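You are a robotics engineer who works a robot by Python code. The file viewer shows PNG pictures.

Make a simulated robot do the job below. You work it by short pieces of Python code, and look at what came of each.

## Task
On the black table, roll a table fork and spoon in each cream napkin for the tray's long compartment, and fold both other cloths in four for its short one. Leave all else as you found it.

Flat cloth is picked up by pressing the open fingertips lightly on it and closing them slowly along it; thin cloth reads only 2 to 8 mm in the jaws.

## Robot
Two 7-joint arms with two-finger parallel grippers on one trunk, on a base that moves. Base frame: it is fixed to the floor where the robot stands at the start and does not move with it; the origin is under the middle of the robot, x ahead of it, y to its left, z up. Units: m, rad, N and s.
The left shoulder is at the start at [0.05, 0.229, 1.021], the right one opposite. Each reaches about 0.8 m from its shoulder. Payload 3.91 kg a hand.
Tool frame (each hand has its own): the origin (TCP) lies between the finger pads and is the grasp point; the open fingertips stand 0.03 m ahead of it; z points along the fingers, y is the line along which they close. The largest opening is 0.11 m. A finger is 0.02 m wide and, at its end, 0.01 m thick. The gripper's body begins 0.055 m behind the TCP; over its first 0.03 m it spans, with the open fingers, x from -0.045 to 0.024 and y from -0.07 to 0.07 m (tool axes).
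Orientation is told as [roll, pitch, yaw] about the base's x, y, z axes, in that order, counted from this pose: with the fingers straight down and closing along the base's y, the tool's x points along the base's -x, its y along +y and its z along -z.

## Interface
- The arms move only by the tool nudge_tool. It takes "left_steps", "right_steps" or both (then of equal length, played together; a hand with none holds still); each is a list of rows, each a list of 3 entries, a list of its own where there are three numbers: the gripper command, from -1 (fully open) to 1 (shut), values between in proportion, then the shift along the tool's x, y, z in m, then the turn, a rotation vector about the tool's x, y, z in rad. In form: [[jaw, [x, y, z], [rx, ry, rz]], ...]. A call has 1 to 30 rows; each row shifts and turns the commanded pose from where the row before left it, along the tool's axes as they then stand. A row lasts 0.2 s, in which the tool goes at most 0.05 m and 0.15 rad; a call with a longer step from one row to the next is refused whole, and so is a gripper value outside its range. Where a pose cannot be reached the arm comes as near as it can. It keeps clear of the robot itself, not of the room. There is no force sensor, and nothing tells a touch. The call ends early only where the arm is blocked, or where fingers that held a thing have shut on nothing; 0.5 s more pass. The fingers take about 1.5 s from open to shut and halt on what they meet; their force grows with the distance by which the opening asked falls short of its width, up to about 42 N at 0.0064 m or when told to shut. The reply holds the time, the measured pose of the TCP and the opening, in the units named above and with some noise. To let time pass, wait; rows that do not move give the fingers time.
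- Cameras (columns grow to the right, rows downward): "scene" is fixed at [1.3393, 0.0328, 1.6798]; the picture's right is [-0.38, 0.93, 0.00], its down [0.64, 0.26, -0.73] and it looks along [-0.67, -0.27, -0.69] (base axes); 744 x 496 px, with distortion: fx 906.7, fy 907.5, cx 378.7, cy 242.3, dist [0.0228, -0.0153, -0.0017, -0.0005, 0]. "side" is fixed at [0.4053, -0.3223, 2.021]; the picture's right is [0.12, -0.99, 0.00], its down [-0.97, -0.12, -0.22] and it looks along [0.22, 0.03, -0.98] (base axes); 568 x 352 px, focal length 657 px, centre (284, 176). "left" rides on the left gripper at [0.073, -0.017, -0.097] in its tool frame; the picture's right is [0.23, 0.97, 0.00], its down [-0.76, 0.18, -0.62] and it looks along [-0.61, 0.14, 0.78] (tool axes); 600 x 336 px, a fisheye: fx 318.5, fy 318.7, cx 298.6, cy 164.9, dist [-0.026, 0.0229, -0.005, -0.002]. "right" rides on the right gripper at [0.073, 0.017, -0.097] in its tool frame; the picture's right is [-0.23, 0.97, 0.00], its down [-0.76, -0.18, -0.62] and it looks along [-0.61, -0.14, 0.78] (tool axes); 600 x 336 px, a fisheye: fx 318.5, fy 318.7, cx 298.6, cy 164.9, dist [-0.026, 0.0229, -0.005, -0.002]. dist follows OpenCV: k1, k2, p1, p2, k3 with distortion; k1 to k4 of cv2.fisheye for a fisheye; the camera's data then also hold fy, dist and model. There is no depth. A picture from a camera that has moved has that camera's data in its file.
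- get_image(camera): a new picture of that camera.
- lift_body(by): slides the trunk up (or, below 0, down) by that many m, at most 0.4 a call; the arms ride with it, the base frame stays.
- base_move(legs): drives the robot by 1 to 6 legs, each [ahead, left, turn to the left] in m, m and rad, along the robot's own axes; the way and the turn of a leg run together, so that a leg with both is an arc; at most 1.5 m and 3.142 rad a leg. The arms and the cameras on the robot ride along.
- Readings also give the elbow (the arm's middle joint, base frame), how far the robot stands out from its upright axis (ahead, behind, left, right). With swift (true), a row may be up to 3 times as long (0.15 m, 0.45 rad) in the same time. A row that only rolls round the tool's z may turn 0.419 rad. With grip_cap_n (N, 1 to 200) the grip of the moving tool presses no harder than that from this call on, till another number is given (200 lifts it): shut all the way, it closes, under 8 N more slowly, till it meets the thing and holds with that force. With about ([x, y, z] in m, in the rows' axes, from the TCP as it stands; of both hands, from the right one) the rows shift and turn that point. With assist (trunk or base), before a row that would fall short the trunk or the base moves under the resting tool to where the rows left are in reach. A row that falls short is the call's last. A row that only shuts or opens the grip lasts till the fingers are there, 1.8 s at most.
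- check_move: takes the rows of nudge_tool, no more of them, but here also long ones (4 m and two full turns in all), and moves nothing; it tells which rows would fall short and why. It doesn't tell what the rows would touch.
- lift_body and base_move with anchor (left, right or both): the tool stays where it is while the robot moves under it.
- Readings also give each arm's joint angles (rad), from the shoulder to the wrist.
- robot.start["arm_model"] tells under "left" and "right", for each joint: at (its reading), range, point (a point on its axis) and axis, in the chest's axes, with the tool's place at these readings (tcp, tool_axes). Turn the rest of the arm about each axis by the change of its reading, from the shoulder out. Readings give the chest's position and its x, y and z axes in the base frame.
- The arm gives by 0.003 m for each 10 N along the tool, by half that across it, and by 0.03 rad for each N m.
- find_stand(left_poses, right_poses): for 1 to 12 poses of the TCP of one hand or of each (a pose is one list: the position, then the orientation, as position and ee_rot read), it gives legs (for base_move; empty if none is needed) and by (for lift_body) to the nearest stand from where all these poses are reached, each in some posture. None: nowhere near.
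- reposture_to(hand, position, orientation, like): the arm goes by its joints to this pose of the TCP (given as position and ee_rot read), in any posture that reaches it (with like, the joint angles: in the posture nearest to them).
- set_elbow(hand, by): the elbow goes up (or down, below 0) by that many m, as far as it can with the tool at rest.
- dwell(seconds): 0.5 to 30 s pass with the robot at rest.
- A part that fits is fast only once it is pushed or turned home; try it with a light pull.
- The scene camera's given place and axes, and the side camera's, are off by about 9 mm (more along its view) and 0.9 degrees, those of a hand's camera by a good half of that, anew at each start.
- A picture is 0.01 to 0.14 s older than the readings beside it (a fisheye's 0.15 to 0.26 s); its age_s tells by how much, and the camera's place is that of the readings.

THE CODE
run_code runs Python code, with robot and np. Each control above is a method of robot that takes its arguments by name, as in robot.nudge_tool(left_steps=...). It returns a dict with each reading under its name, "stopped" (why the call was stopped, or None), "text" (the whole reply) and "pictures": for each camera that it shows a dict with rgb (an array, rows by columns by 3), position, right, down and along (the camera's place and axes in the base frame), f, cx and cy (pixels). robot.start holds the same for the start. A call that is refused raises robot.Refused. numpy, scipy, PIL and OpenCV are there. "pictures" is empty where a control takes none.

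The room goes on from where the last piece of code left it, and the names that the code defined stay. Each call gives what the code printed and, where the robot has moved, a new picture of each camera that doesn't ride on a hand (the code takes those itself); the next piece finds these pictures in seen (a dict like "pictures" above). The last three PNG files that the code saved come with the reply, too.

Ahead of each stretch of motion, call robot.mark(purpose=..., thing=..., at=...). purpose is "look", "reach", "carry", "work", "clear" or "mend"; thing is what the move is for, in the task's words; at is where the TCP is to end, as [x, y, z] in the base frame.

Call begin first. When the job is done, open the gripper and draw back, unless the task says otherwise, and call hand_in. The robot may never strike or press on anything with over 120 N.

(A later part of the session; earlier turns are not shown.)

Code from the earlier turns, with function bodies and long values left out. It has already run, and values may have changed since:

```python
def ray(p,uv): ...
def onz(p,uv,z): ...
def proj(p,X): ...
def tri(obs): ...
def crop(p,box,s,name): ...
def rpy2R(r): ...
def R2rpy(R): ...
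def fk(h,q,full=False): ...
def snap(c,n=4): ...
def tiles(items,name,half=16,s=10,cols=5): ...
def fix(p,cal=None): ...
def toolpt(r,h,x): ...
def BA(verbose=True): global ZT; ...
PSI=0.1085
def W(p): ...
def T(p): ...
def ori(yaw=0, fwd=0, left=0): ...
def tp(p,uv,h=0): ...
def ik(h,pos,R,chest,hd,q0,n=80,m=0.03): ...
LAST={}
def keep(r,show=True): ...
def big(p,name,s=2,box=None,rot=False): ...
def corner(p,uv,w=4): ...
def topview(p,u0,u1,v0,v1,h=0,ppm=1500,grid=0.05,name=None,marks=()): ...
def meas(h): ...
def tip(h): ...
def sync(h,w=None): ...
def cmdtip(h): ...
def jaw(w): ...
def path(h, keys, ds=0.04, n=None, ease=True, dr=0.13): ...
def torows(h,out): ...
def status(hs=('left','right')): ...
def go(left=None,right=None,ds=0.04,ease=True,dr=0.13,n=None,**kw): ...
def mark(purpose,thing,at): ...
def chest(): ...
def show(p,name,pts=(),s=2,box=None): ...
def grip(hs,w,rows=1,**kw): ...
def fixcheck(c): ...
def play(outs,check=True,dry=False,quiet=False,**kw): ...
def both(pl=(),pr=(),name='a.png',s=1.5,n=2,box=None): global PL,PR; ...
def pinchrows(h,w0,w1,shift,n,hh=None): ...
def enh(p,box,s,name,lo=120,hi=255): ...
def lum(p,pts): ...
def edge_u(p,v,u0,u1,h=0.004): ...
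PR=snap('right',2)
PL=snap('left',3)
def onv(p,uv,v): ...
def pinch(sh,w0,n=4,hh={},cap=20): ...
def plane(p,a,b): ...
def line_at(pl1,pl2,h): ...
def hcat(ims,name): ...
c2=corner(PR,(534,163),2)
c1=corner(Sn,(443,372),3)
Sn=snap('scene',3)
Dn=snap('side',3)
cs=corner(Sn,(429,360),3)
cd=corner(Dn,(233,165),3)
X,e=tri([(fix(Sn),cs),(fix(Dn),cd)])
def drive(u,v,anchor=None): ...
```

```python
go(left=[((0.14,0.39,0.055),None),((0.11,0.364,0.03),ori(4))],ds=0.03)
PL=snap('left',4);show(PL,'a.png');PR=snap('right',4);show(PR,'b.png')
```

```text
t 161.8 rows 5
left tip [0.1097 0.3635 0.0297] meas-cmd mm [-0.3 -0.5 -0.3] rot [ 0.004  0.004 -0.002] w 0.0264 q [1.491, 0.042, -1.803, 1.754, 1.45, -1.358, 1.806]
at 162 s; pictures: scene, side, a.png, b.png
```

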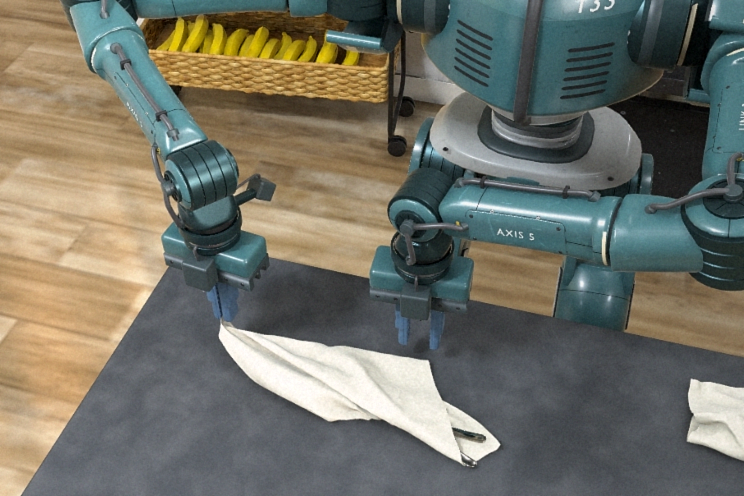

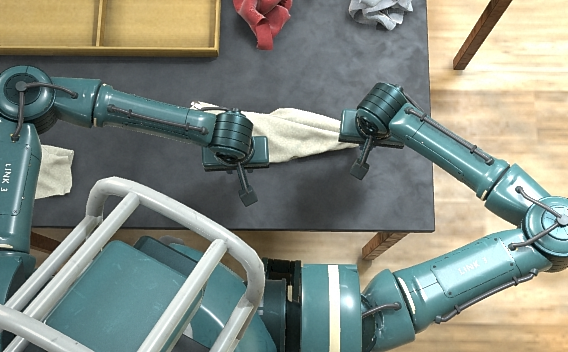

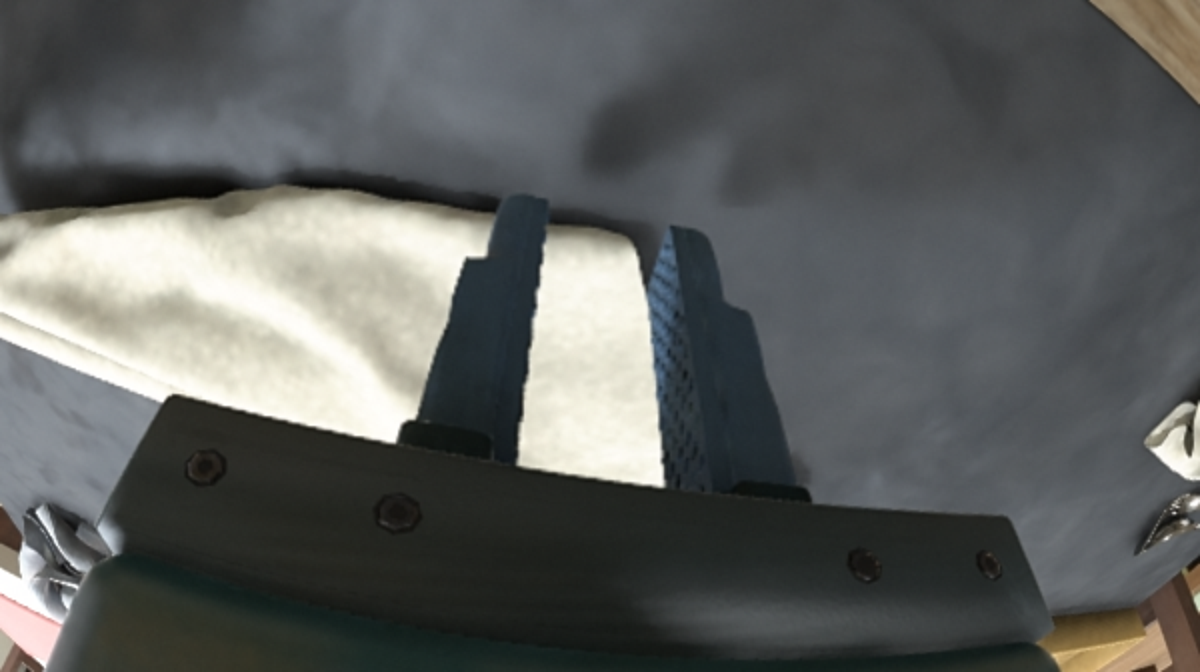

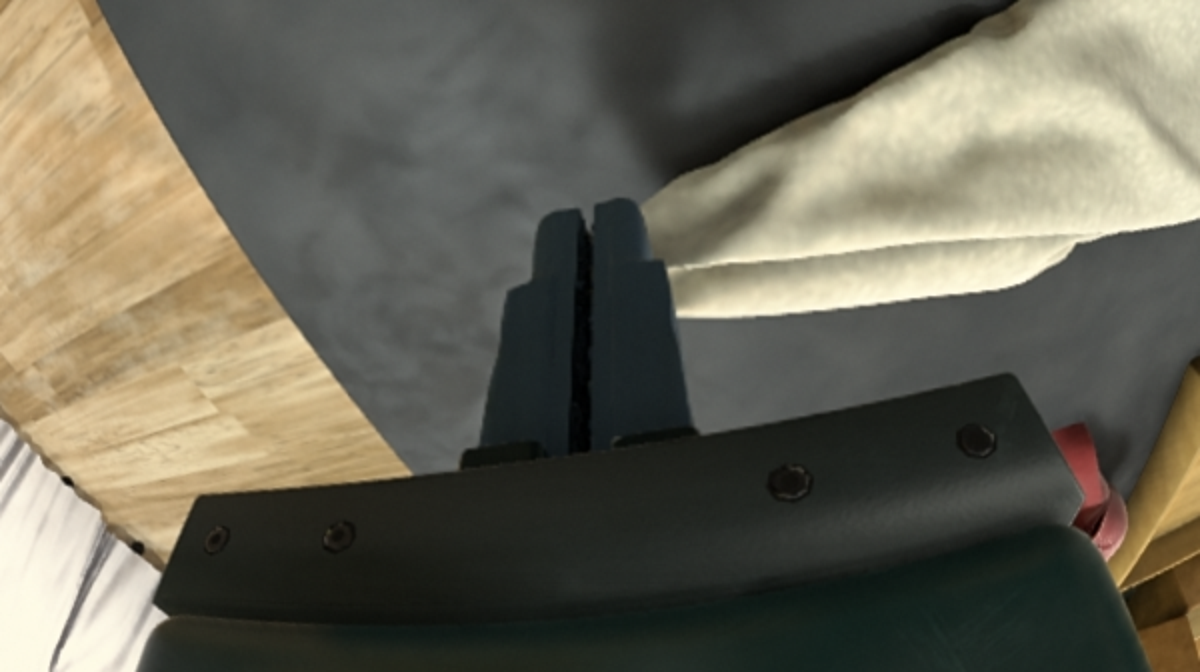

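```python
go(right=[((0.15,0.02,0.07),None),((0.155,0.03,0.16),None),((0.16,0.07,0.25),None)],left=[((0.11,0.40,0.07),None),((0.12,0.52,0.12),ori(0))],ds=0.022)
Sn=snap('scene',2);show(Sn,'a.png',[],2)
```

```text
t 165.2 rows 15
left tip [0.1201 0.5199 0.1202] meas-cmd mm [ 0.1 -0.1  0.2] rot [-0.004  0.002  0.004] w 0.0264 q [1.688, 0.595, -1.717, 2.161, 1.609, -1.445, 1.564]
right tip [0.1592 0.0703 0.2497] meas-cmd mm [-0.8  0.3 -0.3] rot [-0.    -0.     0.002] w 0.0017 q [1.901, 1.309, -1.543, 1.941, 1.785, -1.862, 0.766]
at 166 s; pictures: scene, side, a.png
```

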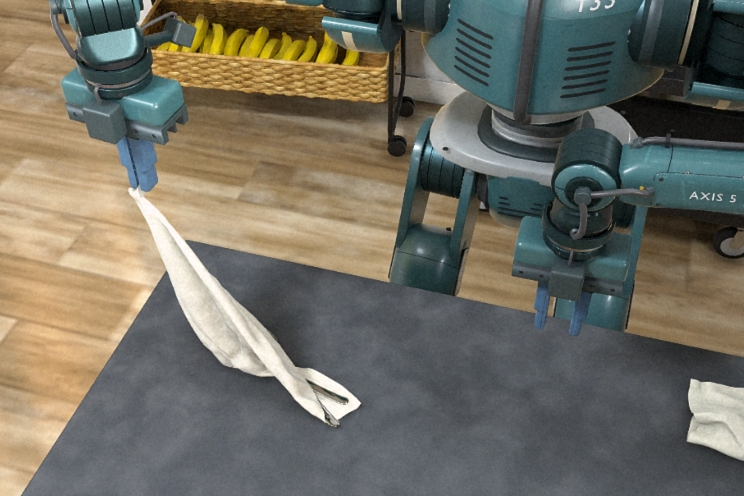

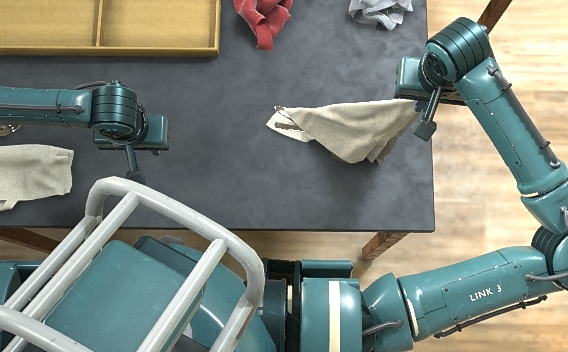

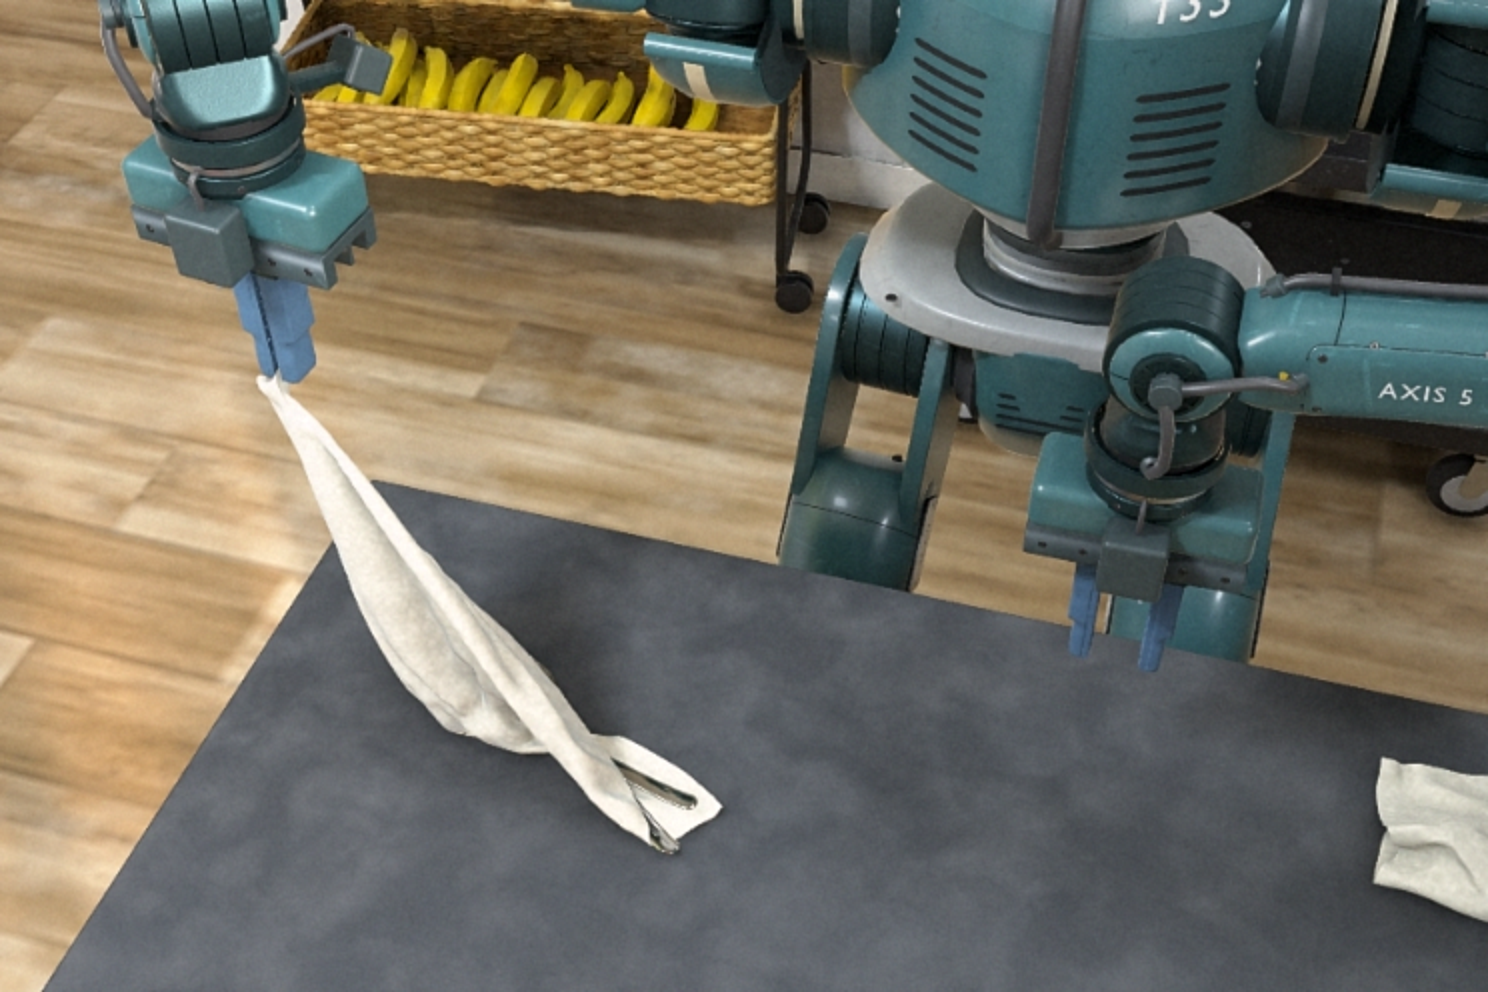

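```python
go(right=[((0.20,0.13,0.31),ori(-6,12)),((0.23,0.19,0.36),ori(-6,22))],ds=0.018)
Sn=snap('scene',2);show(Sn,'a.png',[],2)
```

```text
t 168.7 rows 11
right tip [0.23   0.1898 0.3608] meas-cmd mm [ 0.  -0.2  0.8] rot [-0.002 -0.001 -0.003] w 0.0017 q [2.072, 0.96, -1.445, 1.902, 1.707, -1.758, 1.065]
at 171 s; pictures: scene, side, a.png
```

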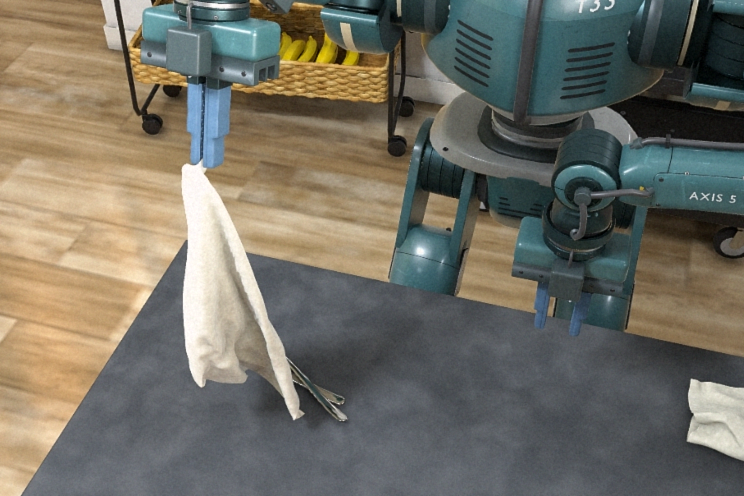

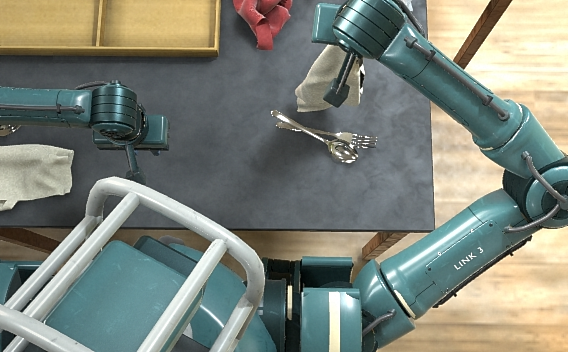

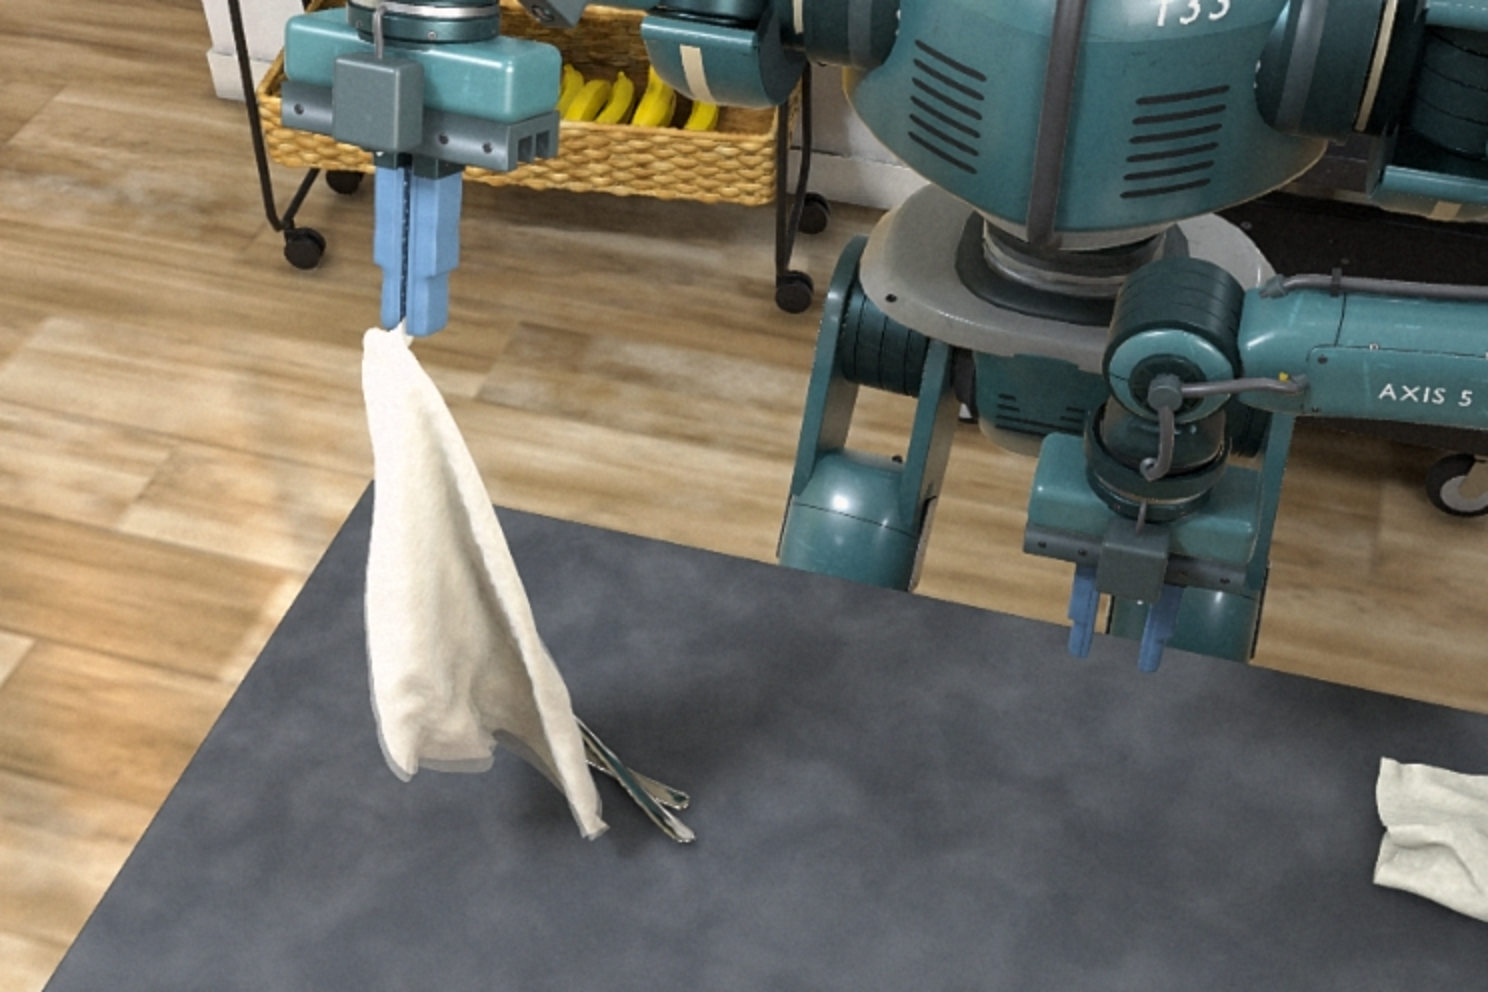

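```python
go(right=[((0.21,0.35,0.36),None)],ds=0.03)
robot.dwell(seconds=1.0)
Sn=snap('scene',1);PL=snap('left',1);Dn=snap('side',1);PR=snap('right',1)
show(Sn,'a.png',[],3,(250,130,550,470));show(PL,'b.png');show(PR,'c.png')
```

```text
t 172.4 rows 7
right tip [0.21   0.3506 0.3601] meas-cmd mm [-0.   0.6  0.1] rot [-0.    -0.     0.001] w 0.0017 q [2.112, 0.525, -1.464, 1.857, 1.756, -1.707, 1.452]
at 175 s; pictures: scene, side, a.png, b.png, c.png
```

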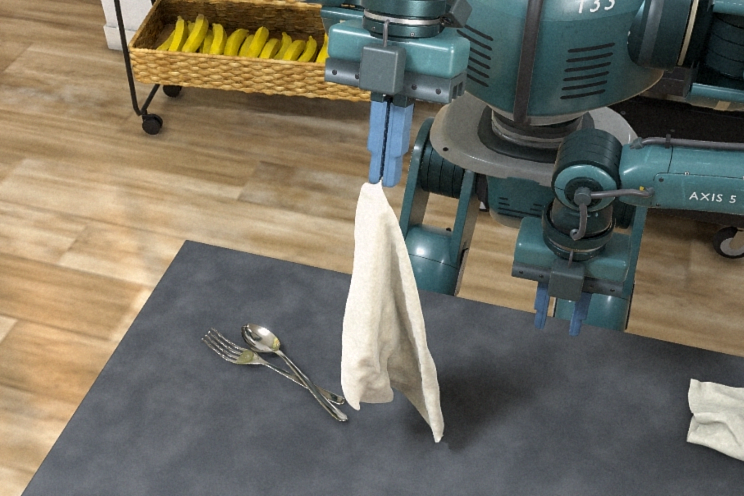

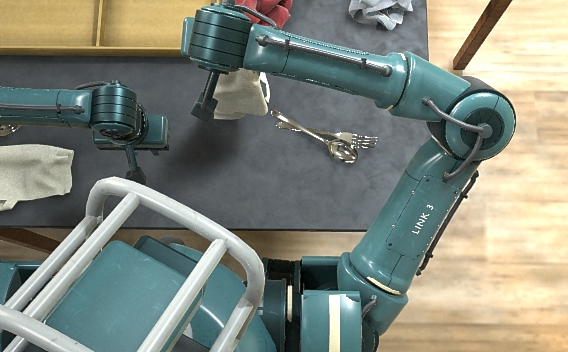

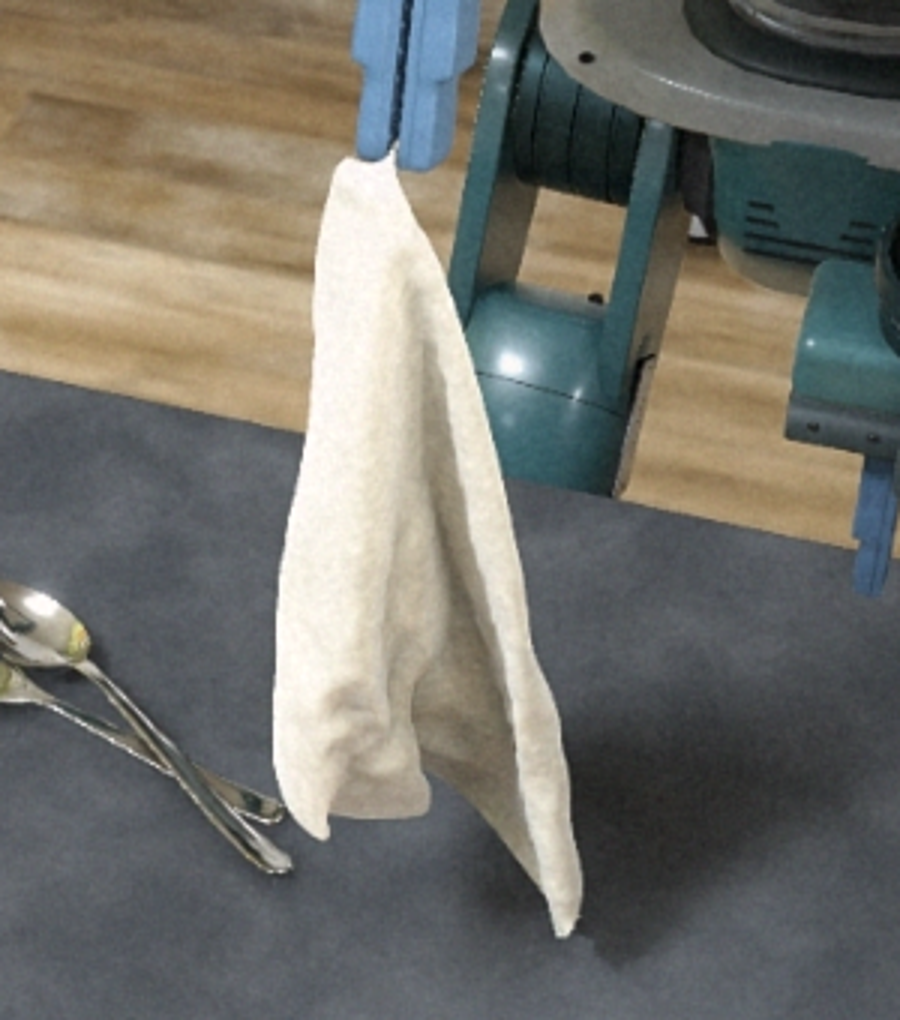

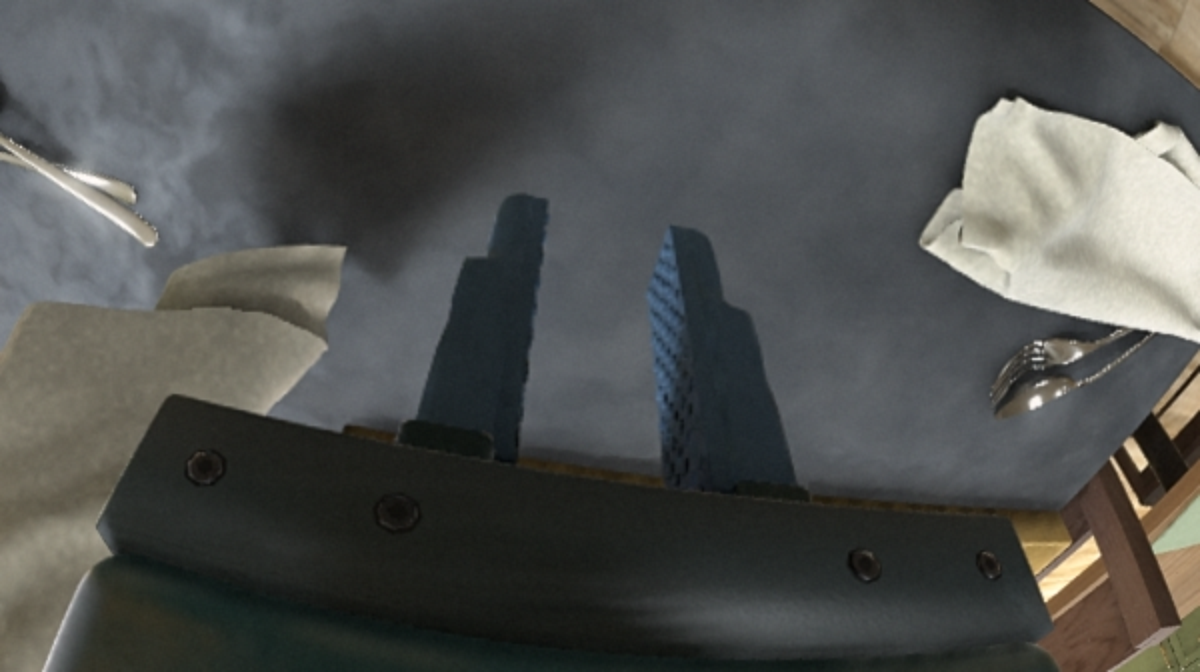

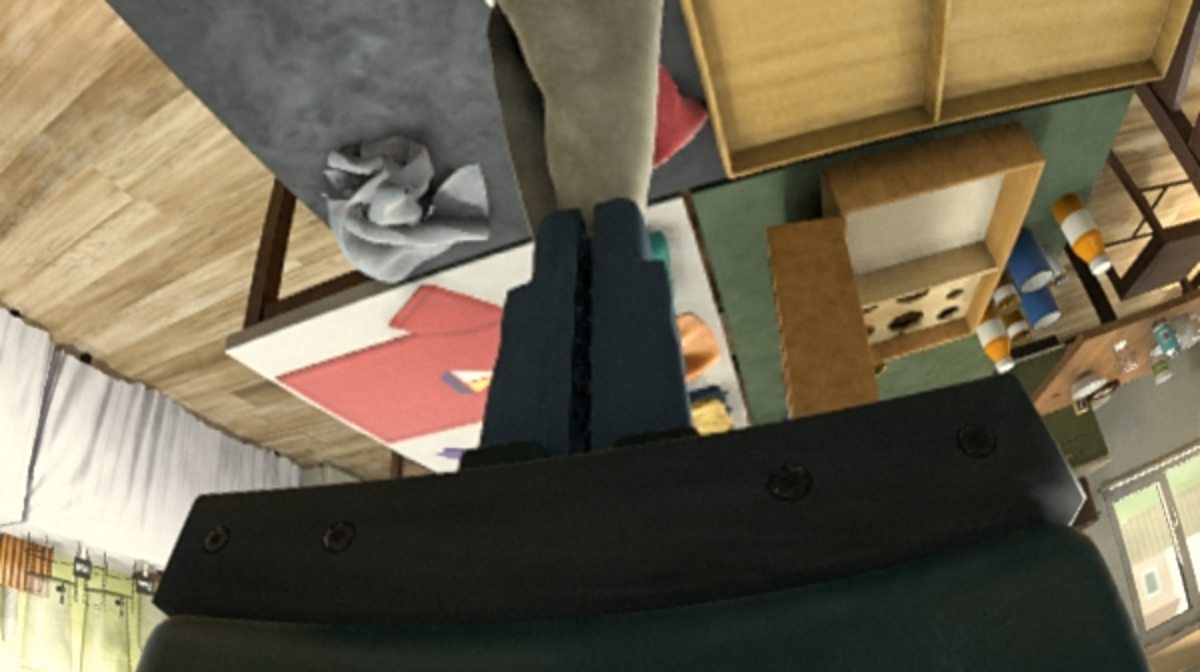

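```python
show(Dn,'a.png',[],8,(200,55,300,135))
X,e=tri([(fix(Sn),(438,442)),(fix(PL),(172.5,123.5))]);print('lowest',T(X),e)
def epi(pa,uv,pb,hs=(0.0,0.05,0.1,0.15,0.2)):
    for h in hs:
        X=tp(pa,uv,h)[0];print('  h',h,X,proj(fix(pb),W(X))[0].round(1))
print('left cam near corner -> side');epi(PL,(17,151),Dn)
print('scene corner -> side');epi(Sn,(358,409),Dn)
```

```text
lowest [ 0.2193  0.4159 -0.0073] [0.0006, 0.0006]
left cam near corner -> side
  h 0.0 [0.2985 0.1792 0.    ] [337.5  78. ]
  h 0.05 [0.2473 0.2446 0.05  ] [304.6  93.9]
  h 0.1 [0.1962 0.31   0.1   ] [268.4 111.5]
  h 0.15 [0.145  0.3754 0.15  ] [228.4 130.8]
  h 0.2 [0.0938 0.4408 0.2   ] [183.9 152.4]
scene corner -> side
  h 0.0 [0.206  0.3158 0.    ] [267.  122.6]
  h 0.05 [0.2396 0.3273 0.05  ] [260.4  97.4]
  h 0.1 [0.2732 0.3388 0.1   ] [253.2  70.5]
  h 0.15 [0.3068 0.3503 0.15  ] [245.6  41.7]
  h 0.2 [0.3404 0.3618 0.2   ] [237.4  10.6]
at 175 s; pictures: a.png
```

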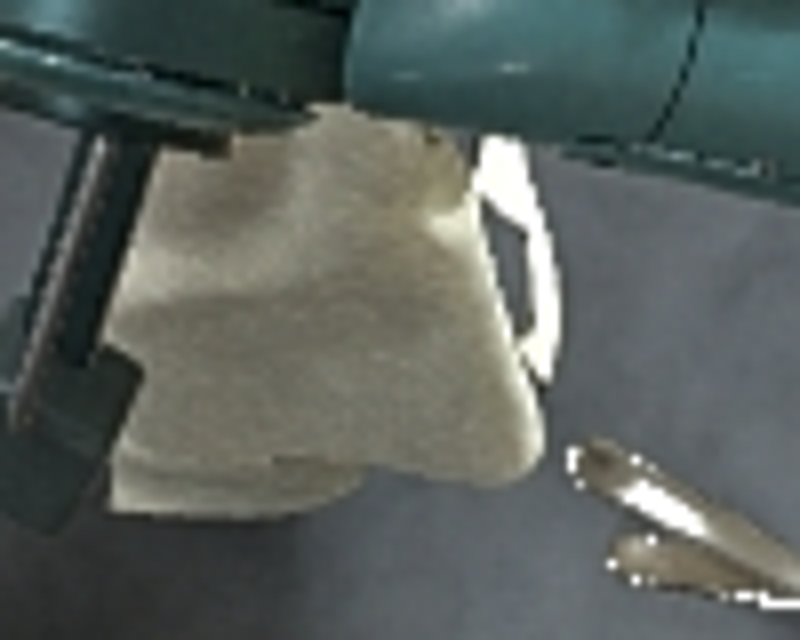

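```python
mark('mend','first cream napkin',(0.28,0.34,0.13))
kw=dict(right=[((0.16,0.44,0.385),ori(-35,12,15)),((0.11,0.50,0.365),ori(-50,5,22)),((0.17,0.445,0.27),ori(-50,3,14)),((0.28,0.34,0.13),ori(-50,0,0))],
        left=[((0.09,0.62,0.12),None),((0.07,0.68,0.12),None)],ds=0.035)
go(**kw,dry=True)
```

```text
18 every row is in reach
at 175 s; pictures: scene, side
```

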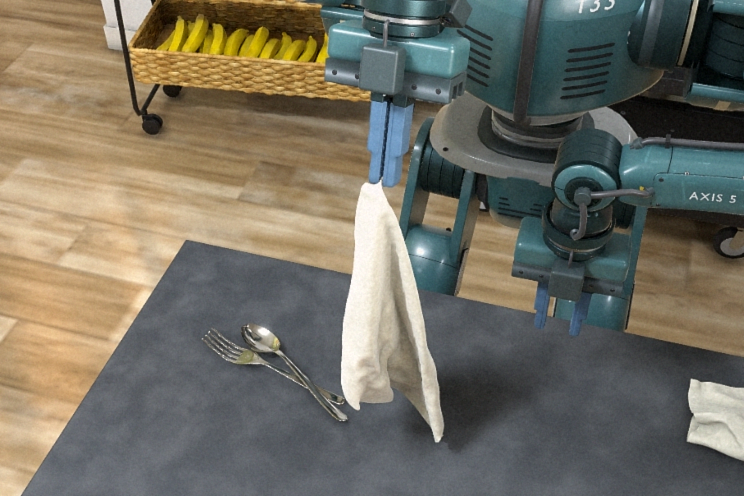

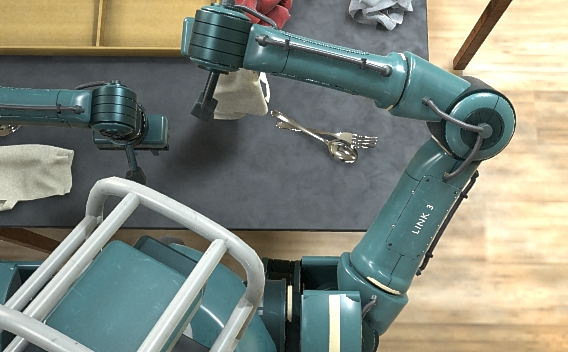

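```python
go(right=kw['right'][:2],left=kw['left'],ds=0.035)
Sn=snap('scene',1);PL=snap('left',1)
show(Sn,'a.png',[],3,(400,100,700,440));show(PL,'b.png')
```

```text
t 176.7 rows 9
left tip [0.0695 0.6802 0.1198] meas-cmd mm [-0.5  0.2 -0.2] rot [-0.005 -0.     0.001] w 0.0264 q [1.728, 1.272, -1.765, 2.466, 1.567, -1.503, 1.196]
right tip [0.1097 0.5001 0.3654] meas-cmd mm [-0.3  0.1  0.4] rot [ 0.003  0.001 -0.   ] w 0.0017 q [2.089, 0.319, -1.368, 1.826, 2.049, -1.386, 2.487]
at 179 s; pictures: scene, side, a.png, b.png
```

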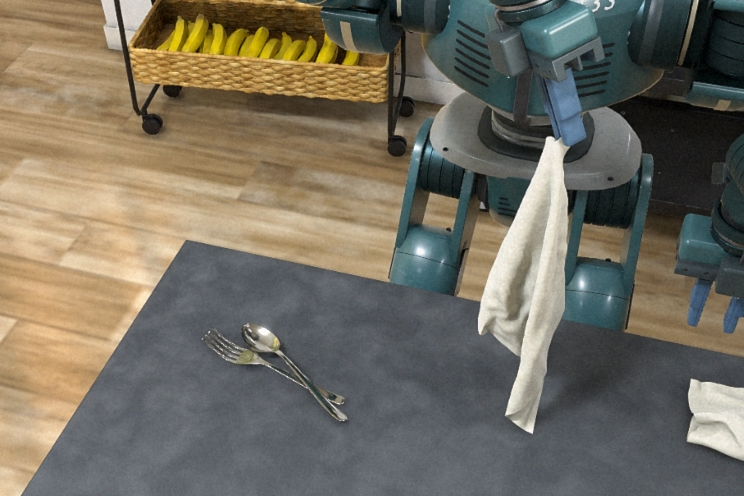

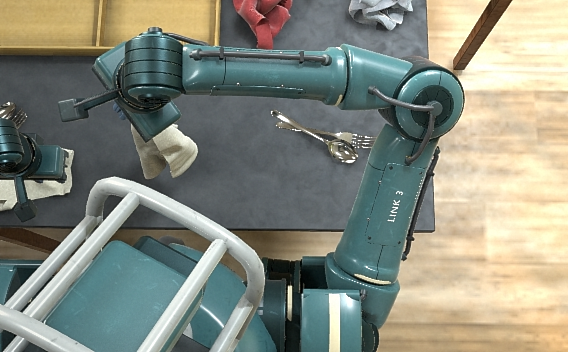

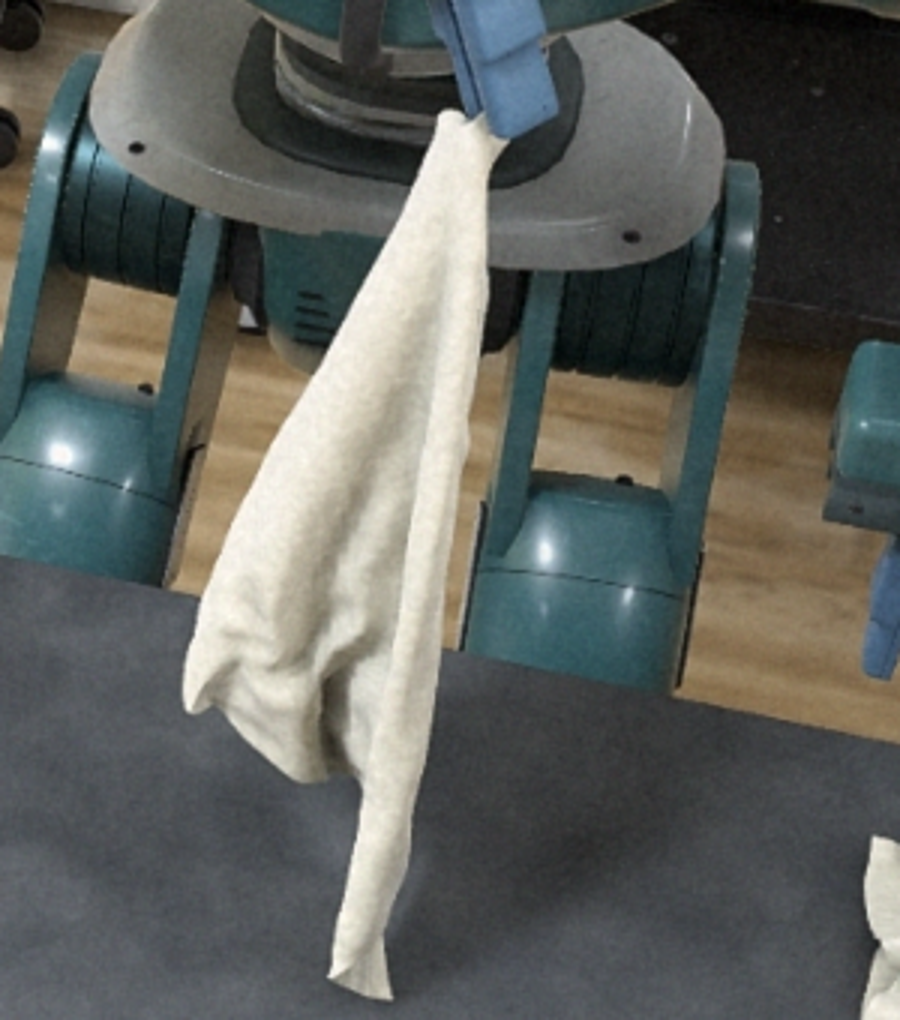

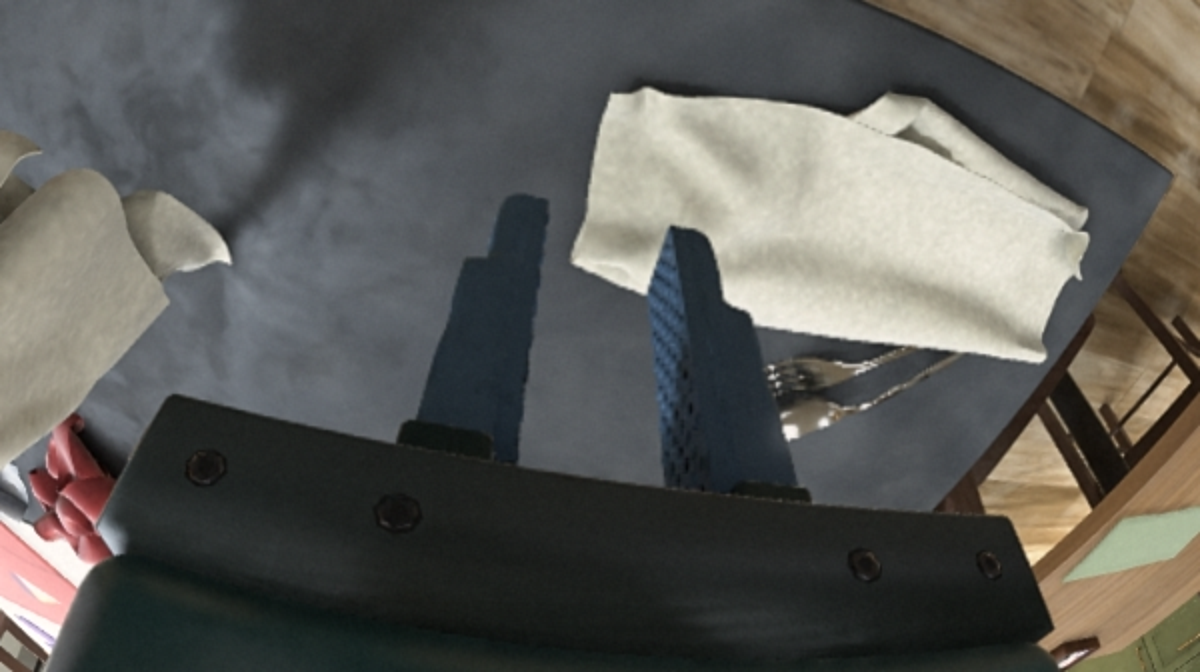

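```python
status()
import inspect
ps=snap('scene',3); pd=snap('side',3)
show(ps,'scene.png',s=2); show(pd,'side.png',s=2)
pl=snap('left',3); show(pl,'left.png',s=2)
```

```text
left tip [0.0695 0.6802 0.1198] meas-cmd mm [-0.5  0.2 -0.2] rot [-0.005 -0.     0.001] w 0.0264 q [1.728, 1.272, -1.765, 2.466, 1.567, -1.503, 1.196]
right tip [0.1097 0.5001 0.3654] meas-cmd mm [-0.3  0.1  0.4] rot [ 0.003  0.001 -0.   ] w 0.0017 q [2.089, 0.319, -1.368, 1.826, 2.049, -1.386, 2.487]
at 183 s; pictures: scene.png, side.png, left.png
```

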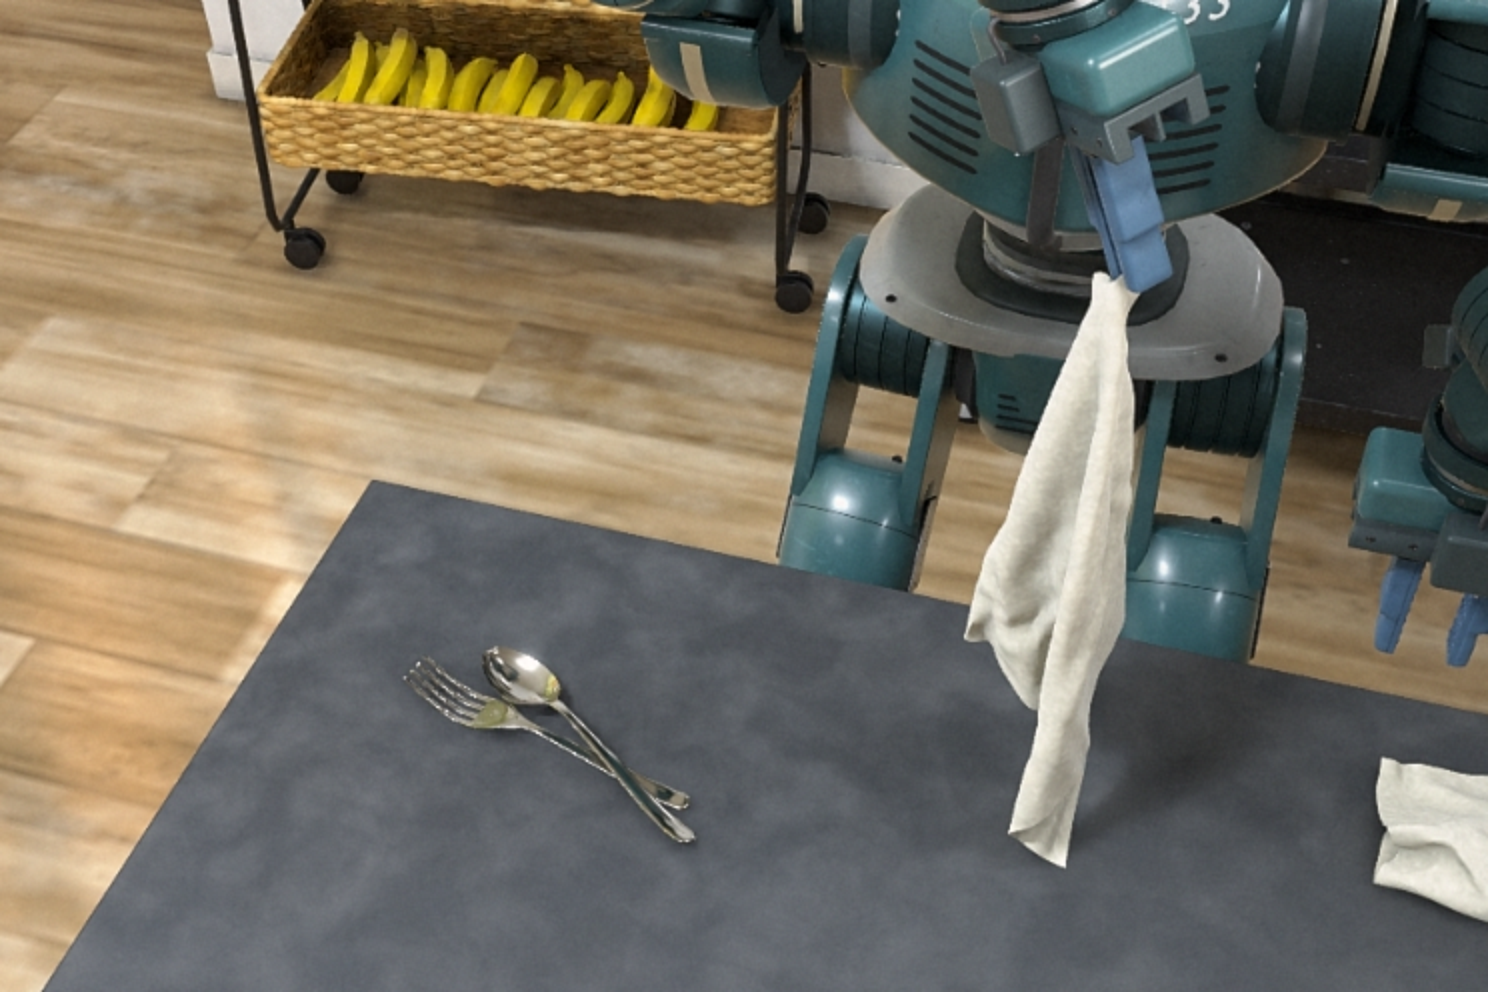

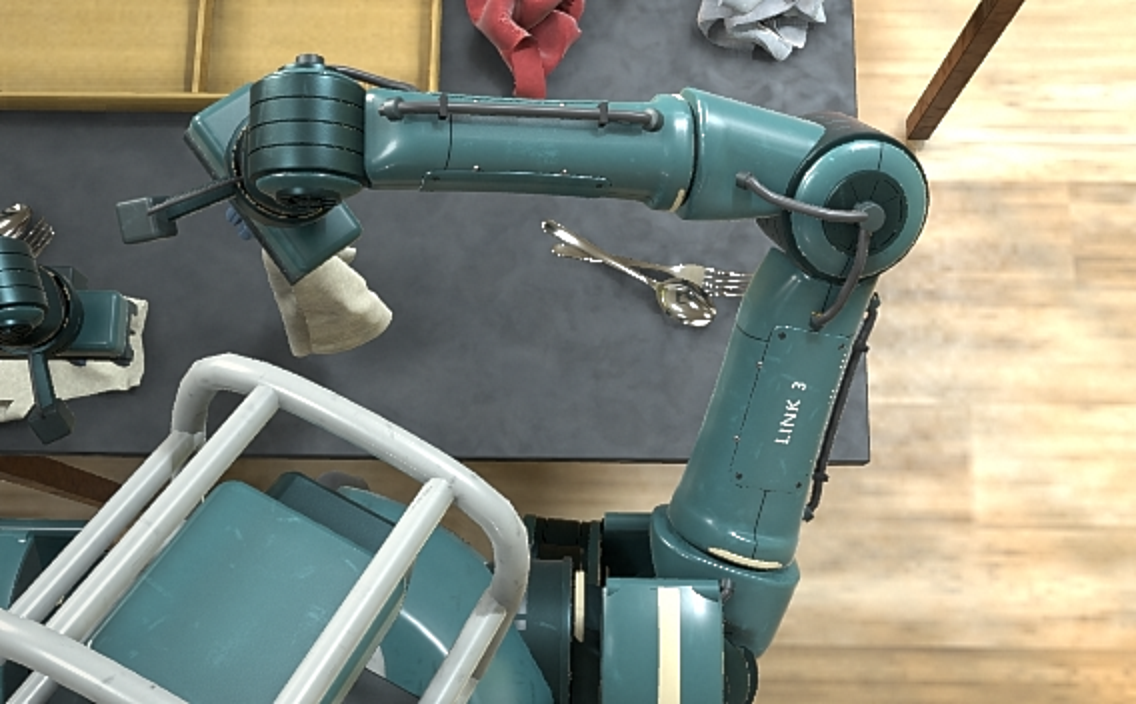

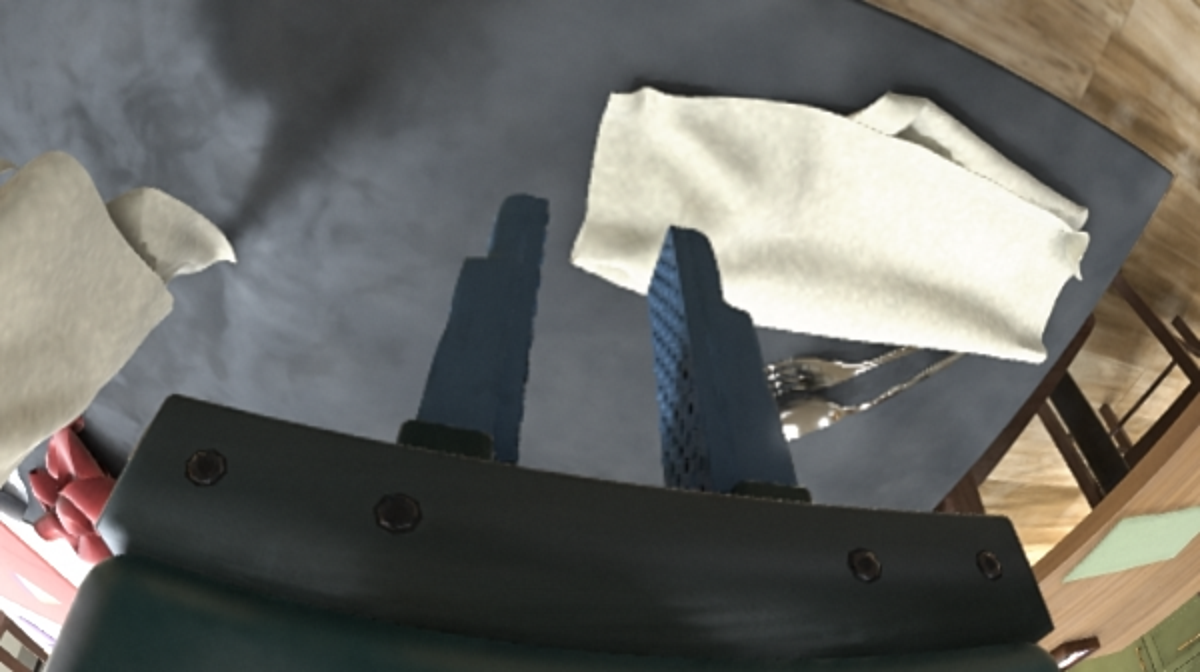

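```python
mark('mend','cream napkin',(0.28,0.34,0.13))
go(right=[((0.17,0.445,0.27),ori(-50,3,14),None),((0.28,0.34,0.13),ori(-50,0,0),None)],ds=0.035)
ps=snap('scene',3); pd=snap('side',3)
show(ps,'scene.png',s=3,box=(300,200,744,496)); show(pd,'side.png',s=2)
both()
```

```text
t 185.3 rows 11
right tip [0.2805 0.3397 0.1298] meas-cmd mm [ 0.5 -0.3 -0.2] rot [ 0.003 -0.    -0.002] w 0.0017 q [1.73, 0.433, -1.784, 1.511, 1.726, -1.433, 1.923]
at 185 s; pictures: scene, side, scene.png, side.png, a.png
```

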